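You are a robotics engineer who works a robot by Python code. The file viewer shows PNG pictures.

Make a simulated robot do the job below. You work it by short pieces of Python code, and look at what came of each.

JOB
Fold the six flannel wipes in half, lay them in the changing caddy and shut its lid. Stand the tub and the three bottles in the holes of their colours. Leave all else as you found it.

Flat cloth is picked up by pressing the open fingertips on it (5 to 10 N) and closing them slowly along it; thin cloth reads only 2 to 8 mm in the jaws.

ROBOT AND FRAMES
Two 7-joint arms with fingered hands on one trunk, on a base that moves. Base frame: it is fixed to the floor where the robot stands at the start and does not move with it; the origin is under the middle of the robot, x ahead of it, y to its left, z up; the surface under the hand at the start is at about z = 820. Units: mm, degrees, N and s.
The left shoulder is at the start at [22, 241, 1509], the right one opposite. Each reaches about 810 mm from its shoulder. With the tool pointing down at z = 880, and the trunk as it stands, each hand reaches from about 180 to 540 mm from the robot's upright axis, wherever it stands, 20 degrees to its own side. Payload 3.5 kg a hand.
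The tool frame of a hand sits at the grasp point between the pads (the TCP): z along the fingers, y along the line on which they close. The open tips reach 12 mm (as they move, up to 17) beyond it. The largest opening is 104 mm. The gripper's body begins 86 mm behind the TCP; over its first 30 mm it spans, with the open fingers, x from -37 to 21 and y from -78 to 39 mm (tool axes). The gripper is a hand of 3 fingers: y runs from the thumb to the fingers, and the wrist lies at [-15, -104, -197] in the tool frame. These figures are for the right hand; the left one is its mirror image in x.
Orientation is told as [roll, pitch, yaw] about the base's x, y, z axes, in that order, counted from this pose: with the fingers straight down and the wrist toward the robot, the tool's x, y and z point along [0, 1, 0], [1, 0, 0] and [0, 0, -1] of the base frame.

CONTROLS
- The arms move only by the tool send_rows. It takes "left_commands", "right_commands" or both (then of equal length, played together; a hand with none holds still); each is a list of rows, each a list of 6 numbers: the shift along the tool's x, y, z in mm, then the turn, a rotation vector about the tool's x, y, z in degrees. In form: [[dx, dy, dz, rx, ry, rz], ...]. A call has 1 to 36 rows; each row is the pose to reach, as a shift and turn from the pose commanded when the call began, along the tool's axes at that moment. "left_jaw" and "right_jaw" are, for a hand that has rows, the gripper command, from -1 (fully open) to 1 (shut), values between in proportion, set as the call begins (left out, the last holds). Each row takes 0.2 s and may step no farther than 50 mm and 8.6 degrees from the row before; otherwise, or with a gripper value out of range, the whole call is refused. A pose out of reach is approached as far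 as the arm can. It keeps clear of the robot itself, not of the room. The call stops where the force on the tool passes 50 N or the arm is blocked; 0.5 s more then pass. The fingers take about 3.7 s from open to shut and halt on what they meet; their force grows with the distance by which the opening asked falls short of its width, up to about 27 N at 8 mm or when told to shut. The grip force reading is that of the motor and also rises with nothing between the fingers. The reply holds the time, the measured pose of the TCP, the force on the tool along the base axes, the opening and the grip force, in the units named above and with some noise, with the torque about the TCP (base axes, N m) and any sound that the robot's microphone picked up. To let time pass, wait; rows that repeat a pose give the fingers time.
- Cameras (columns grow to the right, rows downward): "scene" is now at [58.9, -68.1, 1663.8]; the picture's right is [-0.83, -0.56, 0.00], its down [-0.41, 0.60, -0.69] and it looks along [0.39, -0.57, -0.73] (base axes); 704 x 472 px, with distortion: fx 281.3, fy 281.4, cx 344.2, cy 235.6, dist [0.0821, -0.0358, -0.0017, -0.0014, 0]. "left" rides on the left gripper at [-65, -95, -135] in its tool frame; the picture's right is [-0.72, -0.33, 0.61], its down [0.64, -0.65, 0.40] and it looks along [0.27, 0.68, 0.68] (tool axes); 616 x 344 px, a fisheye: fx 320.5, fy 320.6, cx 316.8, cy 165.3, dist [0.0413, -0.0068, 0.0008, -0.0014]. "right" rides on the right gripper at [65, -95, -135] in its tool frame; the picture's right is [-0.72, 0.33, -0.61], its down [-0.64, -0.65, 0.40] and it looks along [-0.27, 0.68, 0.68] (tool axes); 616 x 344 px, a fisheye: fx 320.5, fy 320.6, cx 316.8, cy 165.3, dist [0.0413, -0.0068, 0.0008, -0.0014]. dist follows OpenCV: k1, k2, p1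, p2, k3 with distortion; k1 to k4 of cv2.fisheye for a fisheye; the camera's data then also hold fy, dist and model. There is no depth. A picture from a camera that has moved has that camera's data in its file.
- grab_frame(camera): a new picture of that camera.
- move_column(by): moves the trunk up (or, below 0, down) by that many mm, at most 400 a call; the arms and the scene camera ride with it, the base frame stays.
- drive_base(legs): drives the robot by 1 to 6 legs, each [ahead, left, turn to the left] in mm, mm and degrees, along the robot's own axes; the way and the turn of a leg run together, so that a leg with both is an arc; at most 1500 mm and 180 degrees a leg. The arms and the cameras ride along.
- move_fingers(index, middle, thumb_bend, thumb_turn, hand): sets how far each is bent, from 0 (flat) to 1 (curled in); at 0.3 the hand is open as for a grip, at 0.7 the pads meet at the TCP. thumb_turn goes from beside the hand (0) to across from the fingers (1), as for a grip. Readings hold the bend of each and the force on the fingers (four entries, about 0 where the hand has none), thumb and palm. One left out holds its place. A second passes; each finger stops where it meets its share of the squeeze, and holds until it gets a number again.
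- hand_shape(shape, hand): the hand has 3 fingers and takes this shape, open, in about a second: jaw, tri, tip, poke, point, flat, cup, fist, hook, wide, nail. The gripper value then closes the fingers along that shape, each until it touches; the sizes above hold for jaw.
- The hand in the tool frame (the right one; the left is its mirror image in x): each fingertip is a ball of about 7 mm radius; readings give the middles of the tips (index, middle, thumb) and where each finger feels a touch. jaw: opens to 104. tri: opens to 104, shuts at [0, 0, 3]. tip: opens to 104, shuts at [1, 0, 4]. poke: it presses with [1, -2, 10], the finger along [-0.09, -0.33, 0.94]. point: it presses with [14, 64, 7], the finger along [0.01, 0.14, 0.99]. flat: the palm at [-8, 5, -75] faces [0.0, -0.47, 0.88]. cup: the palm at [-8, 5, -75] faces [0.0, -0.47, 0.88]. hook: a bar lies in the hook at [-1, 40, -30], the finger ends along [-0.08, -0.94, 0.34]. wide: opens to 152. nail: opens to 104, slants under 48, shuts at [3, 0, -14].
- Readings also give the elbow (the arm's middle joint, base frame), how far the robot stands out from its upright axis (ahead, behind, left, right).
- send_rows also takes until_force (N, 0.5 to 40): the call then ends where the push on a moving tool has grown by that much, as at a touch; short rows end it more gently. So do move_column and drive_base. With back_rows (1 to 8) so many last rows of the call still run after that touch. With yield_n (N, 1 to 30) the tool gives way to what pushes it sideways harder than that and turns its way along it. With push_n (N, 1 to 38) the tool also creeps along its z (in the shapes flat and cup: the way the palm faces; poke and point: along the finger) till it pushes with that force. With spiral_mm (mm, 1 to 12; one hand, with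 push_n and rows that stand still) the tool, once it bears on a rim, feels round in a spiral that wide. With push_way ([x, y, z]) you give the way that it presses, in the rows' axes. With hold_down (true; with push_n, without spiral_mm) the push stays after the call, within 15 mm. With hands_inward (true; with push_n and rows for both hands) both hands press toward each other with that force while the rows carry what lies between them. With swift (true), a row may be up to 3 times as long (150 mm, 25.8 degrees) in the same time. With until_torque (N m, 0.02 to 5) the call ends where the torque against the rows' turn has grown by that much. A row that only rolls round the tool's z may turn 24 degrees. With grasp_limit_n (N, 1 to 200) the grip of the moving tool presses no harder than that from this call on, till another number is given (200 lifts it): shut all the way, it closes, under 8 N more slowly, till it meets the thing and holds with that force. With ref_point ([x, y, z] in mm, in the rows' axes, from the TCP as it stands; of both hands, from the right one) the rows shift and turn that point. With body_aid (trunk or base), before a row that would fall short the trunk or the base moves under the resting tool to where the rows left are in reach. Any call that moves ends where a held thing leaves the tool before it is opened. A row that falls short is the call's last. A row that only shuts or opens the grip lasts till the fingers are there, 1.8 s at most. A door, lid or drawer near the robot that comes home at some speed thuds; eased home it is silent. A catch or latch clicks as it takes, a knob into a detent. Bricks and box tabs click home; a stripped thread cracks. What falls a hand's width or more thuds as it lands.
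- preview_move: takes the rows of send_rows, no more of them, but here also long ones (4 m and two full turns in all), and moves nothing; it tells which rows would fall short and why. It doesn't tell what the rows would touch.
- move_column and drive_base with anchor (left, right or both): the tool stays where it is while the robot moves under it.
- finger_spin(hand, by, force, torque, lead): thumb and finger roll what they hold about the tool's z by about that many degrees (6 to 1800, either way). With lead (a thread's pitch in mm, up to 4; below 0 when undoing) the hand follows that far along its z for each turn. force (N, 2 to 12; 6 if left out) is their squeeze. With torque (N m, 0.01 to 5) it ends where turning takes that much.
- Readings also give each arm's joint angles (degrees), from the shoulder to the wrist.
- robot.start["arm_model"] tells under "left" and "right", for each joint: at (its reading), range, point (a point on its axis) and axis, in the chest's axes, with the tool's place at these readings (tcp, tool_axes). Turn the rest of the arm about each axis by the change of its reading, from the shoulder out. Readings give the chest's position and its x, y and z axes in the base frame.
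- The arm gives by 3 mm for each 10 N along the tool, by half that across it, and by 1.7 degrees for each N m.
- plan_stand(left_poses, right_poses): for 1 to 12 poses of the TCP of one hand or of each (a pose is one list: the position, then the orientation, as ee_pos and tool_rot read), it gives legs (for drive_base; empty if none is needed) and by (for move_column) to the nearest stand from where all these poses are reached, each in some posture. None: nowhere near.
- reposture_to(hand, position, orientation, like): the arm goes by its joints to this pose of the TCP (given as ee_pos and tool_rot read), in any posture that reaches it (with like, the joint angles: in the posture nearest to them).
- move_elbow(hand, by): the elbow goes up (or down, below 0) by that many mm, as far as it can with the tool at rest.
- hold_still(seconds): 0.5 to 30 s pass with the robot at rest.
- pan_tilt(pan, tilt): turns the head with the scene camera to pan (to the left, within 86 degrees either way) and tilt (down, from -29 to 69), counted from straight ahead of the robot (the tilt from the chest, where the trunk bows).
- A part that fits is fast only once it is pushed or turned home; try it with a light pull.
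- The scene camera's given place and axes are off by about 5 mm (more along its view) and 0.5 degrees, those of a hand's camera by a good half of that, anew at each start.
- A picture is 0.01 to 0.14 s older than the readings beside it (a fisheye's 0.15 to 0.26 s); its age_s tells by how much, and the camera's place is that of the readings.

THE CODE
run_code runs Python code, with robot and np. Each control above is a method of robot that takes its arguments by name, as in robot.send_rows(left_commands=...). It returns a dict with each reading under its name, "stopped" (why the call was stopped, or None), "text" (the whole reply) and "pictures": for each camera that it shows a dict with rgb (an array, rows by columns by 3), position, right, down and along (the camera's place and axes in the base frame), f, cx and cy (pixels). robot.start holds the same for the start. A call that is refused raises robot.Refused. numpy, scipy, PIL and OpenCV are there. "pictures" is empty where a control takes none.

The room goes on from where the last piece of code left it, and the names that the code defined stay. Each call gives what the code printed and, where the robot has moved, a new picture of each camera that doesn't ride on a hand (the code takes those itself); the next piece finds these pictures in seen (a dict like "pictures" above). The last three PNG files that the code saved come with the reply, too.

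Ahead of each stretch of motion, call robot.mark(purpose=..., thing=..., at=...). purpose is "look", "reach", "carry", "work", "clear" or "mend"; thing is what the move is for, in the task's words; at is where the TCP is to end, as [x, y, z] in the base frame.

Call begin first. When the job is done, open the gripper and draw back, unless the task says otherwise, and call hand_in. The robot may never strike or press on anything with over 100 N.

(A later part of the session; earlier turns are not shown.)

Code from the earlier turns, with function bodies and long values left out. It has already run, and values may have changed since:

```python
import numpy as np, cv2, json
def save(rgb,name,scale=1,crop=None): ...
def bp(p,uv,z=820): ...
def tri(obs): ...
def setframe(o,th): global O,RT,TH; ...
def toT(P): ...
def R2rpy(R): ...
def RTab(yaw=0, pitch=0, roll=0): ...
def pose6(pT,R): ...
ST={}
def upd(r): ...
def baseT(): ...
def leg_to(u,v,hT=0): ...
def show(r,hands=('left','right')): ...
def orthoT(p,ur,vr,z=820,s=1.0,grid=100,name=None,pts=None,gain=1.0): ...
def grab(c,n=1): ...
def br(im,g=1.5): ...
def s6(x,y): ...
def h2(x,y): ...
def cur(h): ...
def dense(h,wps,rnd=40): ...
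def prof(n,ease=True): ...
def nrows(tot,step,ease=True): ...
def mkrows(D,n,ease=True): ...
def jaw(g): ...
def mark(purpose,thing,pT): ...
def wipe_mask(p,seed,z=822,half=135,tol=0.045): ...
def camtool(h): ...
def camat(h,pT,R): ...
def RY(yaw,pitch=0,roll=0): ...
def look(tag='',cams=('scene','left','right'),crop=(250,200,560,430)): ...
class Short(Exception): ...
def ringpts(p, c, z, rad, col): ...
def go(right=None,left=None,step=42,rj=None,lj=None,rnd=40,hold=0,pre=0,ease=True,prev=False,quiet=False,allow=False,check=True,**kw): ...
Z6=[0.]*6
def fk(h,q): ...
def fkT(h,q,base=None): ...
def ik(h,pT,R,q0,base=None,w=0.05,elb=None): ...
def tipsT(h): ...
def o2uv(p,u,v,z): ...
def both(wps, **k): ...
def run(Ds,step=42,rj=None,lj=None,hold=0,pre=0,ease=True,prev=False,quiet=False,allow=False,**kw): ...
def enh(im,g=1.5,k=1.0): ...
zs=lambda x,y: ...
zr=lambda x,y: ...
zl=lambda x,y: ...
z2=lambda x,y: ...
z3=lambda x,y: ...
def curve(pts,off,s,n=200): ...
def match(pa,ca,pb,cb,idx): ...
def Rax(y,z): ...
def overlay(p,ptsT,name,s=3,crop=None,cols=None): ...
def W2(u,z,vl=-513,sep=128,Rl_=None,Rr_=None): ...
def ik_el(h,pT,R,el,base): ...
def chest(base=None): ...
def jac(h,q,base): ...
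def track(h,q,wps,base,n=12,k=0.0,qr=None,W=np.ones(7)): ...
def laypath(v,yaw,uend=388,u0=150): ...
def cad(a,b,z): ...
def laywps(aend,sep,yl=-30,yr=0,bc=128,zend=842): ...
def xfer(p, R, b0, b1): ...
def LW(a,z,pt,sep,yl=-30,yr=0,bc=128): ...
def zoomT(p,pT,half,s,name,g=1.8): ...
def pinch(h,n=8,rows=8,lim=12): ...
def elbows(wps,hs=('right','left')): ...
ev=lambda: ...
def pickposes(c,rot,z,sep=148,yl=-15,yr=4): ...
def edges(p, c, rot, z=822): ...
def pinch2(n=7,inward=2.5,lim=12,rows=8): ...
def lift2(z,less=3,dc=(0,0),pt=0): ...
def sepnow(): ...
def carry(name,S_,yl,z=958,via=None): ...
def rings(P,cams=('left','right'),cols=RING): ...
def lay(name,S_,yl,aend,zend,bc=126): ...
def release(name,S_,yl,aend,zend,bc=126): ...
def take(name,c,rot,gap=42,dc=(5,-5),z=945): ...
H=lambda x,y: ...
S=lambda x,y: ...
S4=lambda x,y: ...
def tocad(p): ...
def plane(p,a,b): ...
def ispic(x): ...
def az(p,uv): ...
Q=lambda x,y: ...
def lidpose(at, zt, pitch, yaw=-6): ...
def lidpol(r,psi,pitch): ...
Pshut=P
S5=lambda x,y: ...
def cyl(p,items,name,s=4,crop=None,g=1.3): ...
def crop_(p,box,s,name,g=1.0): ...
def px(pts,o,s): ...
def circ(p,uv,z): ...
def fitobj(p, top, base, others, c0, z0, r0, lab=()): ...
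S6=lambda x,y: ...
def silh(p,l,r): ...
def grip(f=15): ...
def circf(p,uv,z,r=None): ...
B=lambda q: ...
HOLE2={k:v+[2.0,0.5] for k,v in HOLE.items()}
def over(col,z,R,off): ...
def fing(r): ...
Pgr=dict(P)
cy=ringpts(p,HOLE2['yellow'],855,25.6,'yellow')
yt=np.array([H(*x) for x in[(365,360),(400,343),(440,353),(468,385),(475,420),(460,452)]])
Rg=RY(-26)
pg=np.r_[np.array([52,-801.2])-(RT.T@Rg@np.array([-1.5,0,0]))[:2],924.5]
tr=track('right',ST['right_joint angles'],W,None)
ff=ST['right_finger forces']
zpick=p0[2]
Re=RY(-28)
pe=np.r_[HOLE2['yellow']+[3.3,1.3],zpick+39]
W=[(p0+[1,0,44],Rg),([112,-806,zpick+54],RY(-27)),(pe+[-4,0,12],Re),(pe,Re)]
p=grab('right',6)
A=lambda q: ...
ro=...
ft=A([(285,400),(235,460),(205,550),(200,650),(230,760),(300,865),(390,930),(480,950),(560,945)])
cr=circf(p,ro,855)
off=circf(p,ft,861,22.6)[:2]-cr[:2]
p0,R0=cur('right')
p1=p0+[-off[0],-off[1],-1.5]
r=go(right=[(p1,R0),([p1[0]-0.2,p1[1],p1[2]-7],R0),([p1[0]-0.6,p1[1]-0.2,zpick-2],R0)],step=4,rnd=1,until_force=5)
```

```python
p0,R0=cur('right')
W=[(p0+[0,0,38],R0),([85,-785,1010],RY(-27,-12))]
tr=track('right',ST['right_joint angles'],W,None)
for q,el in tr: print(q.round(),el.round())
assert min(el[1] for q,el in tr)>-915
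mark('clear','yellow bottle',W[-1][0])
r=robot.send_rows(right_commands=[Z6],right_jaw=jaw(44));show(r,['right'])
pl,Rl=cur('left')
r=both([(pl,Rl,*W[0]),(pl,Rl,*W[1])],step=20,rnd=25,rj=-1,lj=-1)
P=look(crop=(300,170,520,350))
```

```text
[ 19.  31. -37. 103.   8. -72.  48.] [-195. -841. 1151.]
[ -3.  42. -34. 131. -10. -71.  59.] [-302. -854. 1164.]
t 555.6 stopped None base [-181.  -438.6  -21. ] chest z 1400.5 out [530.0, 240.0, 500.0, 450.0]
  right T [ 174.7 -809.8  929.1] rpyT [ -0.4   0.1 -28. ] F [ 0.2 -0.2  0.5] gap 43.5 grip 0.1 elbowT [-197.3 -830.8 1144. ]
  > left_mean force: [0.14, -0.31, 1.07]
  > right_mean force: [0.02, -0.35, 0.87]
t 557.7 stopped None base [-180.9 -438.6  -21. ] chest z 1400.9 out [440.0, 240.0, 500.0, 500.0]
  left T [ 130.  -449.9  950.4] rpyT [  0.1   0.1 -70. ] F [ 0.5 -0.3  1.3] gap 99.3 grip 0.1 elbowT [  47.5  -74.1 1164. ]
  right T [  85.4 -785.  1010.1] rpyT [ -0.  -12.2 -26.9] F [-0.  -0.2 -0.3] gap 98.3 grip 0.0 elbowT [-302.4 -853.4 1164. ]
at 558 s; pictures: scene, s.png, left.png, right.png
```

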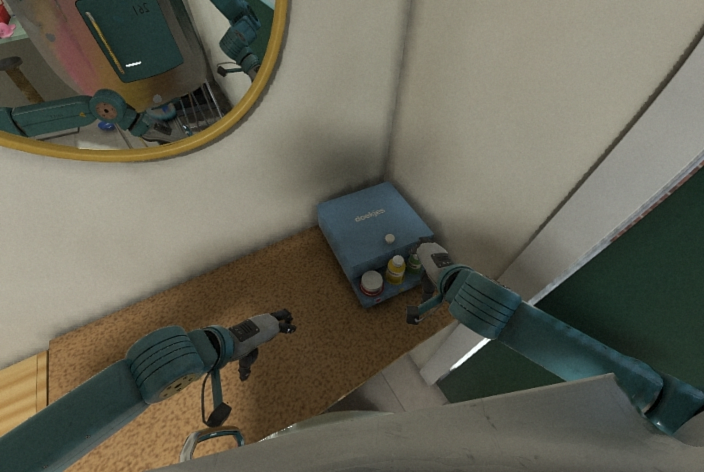

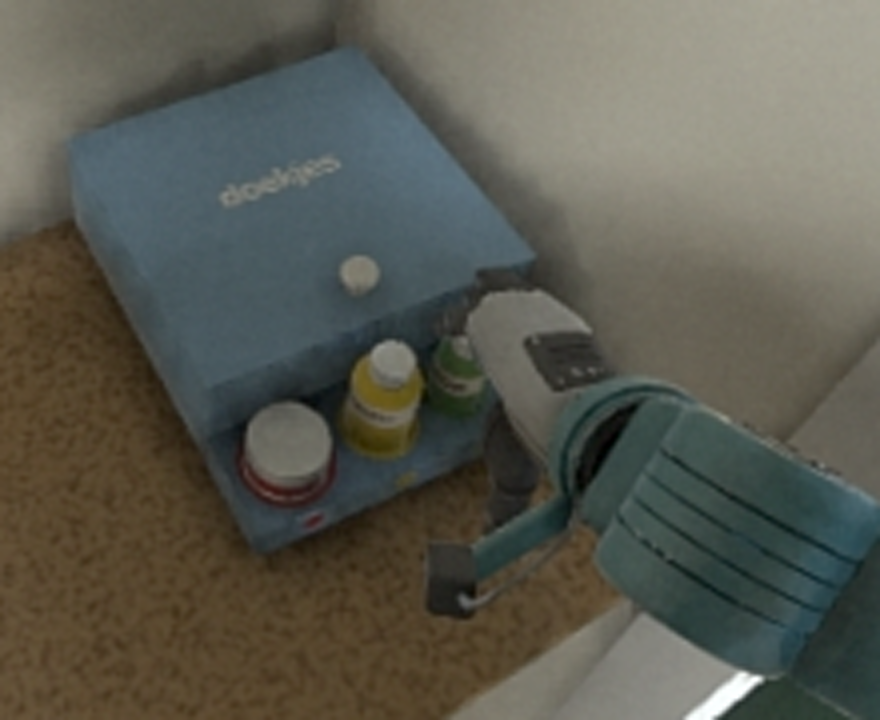

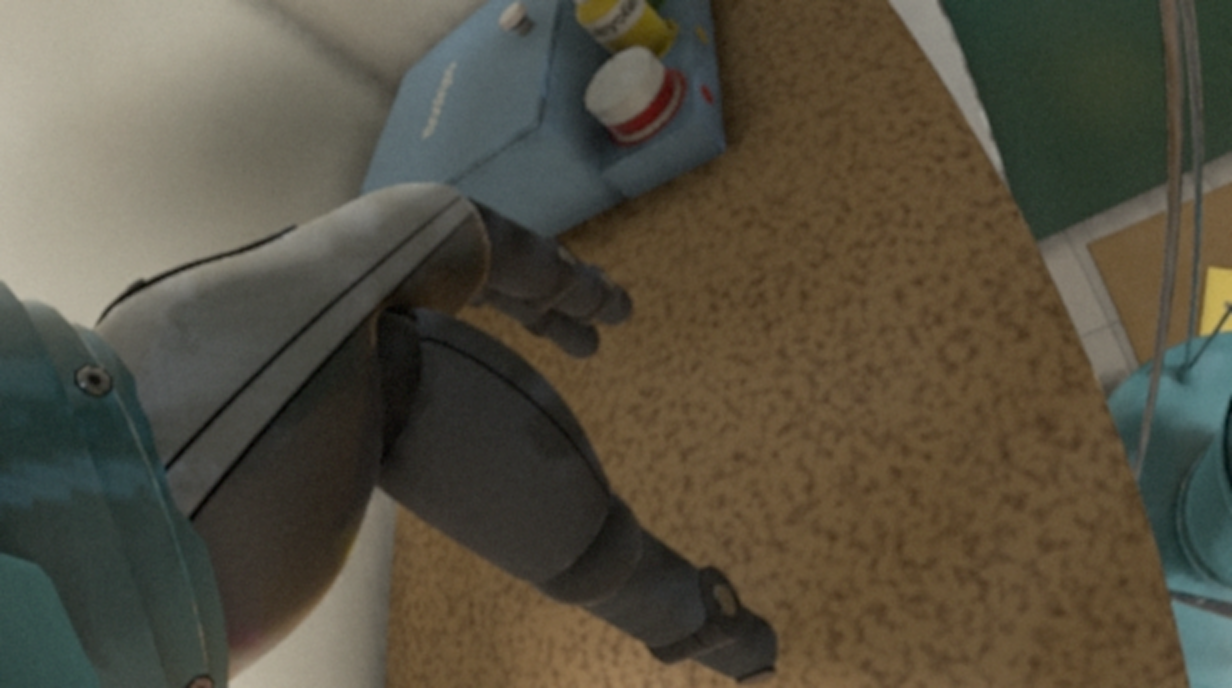

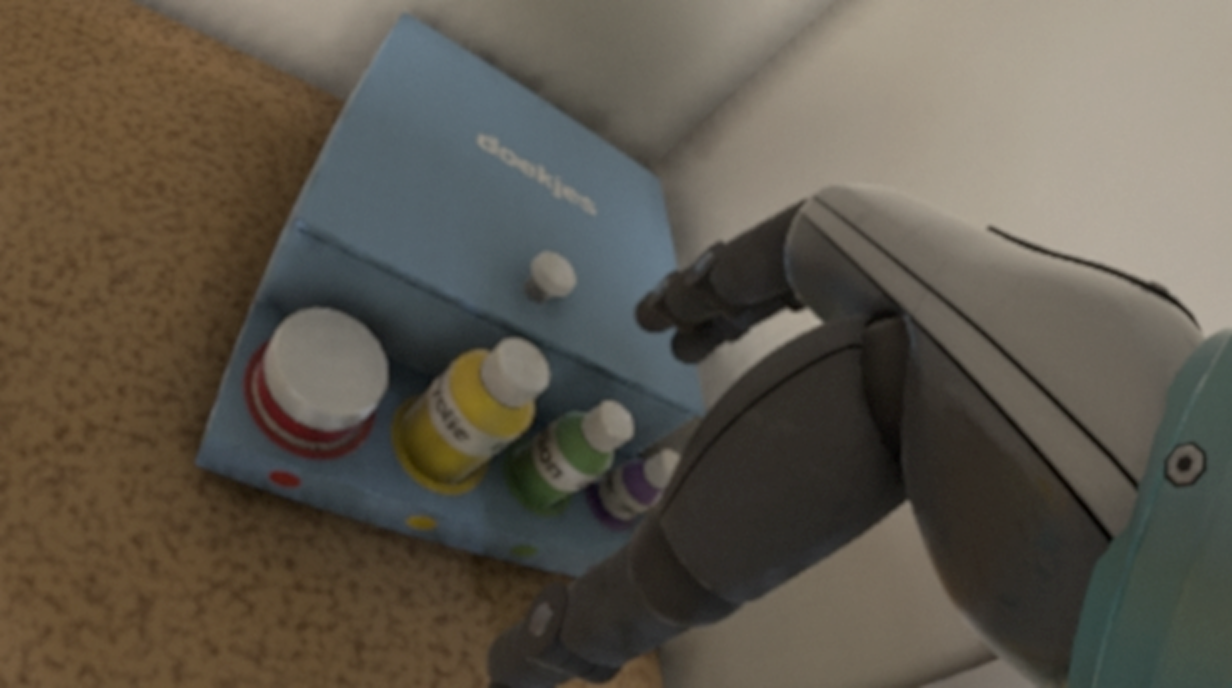

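```python
for nm,obs in(('lid front-left',[(Pshut['right'],H(143,266)),(P['right'],H(298,214))]),('lid back-left',[(Pshut['right'],H(402,170)),(P['right'],H(402,15))])):
    X,e=tri(obs);print(nm,toT(X).round(1),e)
q=toT(bp(P['right'],[H(298,214),H(402,15)],912));print(q.round(1))
d=(q[1]-q[0])[:2];d/=np.linalg.norm(d);c=q[0][:2]+123*d+128*np.array([d[1],-d[0]]);print('centre',c.round(),'shift',np.linalg.norm(c-[316,-833.6]).round(),'turn',np.degrees(np.arctan2(d[1],d[0])).round(1)-0.5)
crop_(P['right'],(90,90,360,300),5,'a.png',1.3);crop_(P['left'],(200,0,380,130),7,'b.png',1.3)
```

```text
lid front-left [ 230.3 -703.   908. ] [3.1, 3.1]
lid back-left [ 484.4 -728.2  906.6] [0.4, 0.4]
[[ 230.3 -703.7  912. ]
 [ 473.1 -727.1  912. ]]
centre [ 340. -843.] shift 26.0 turn -6.0
at 558 s; pictures: a.png, b.png
```

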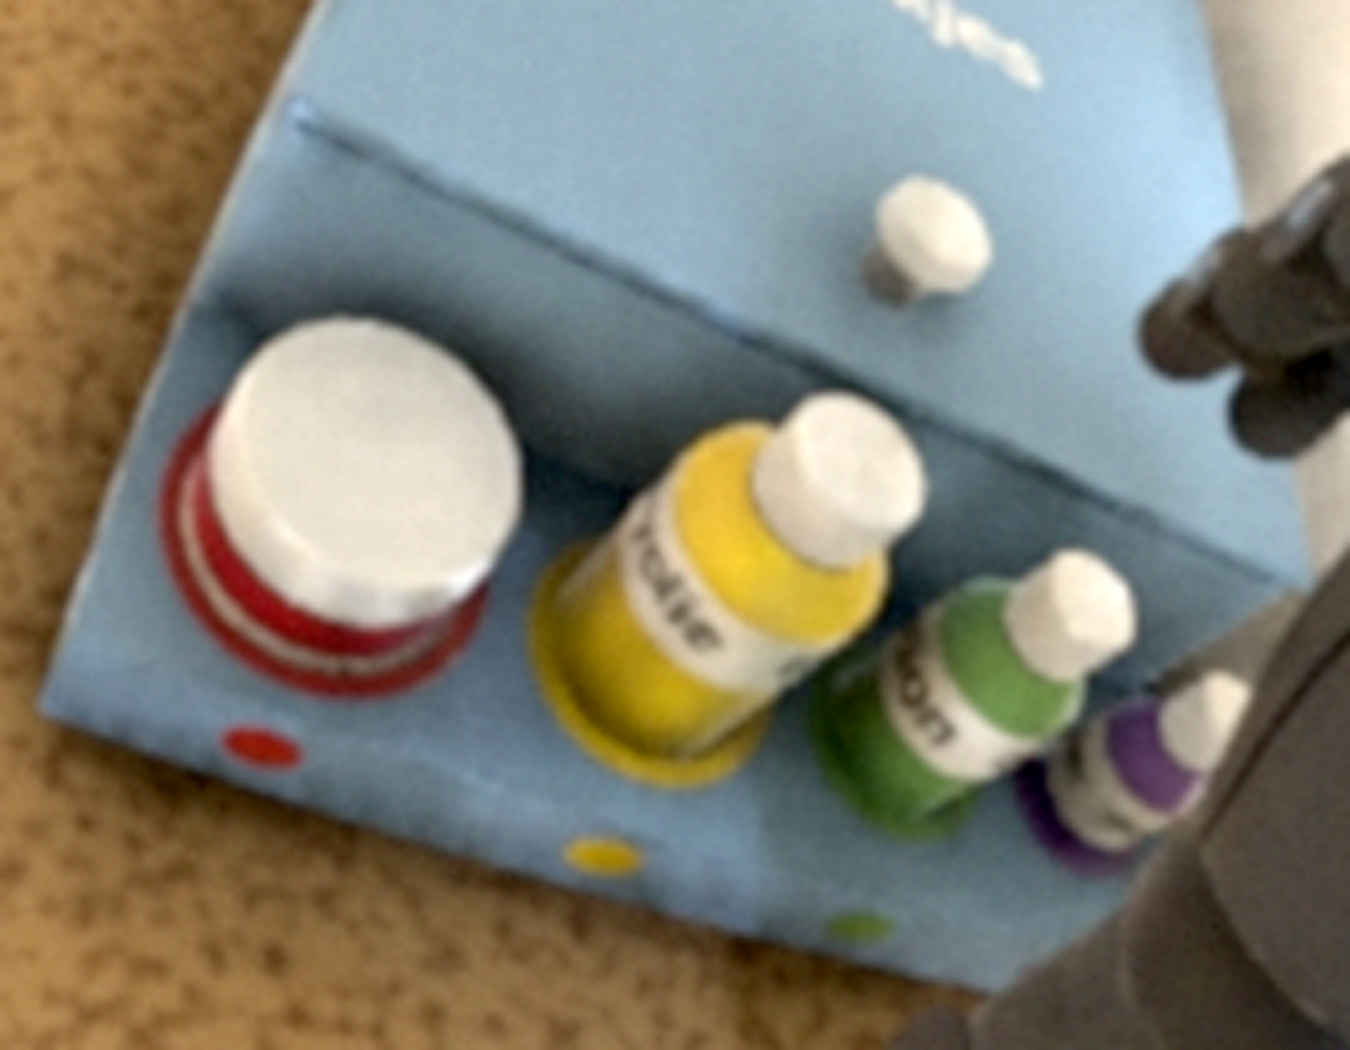

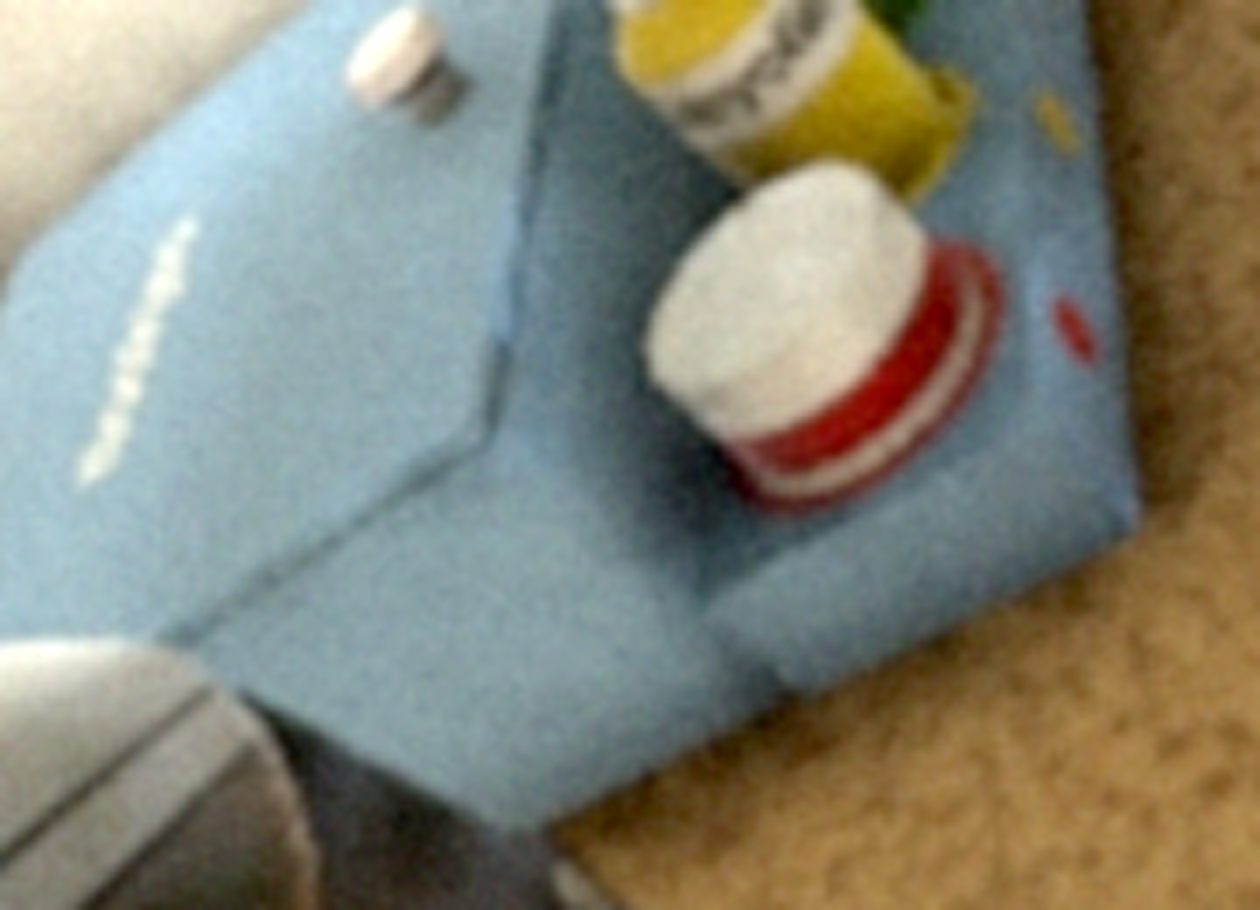

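Request:
hand_in()

```text
Handed in.
```

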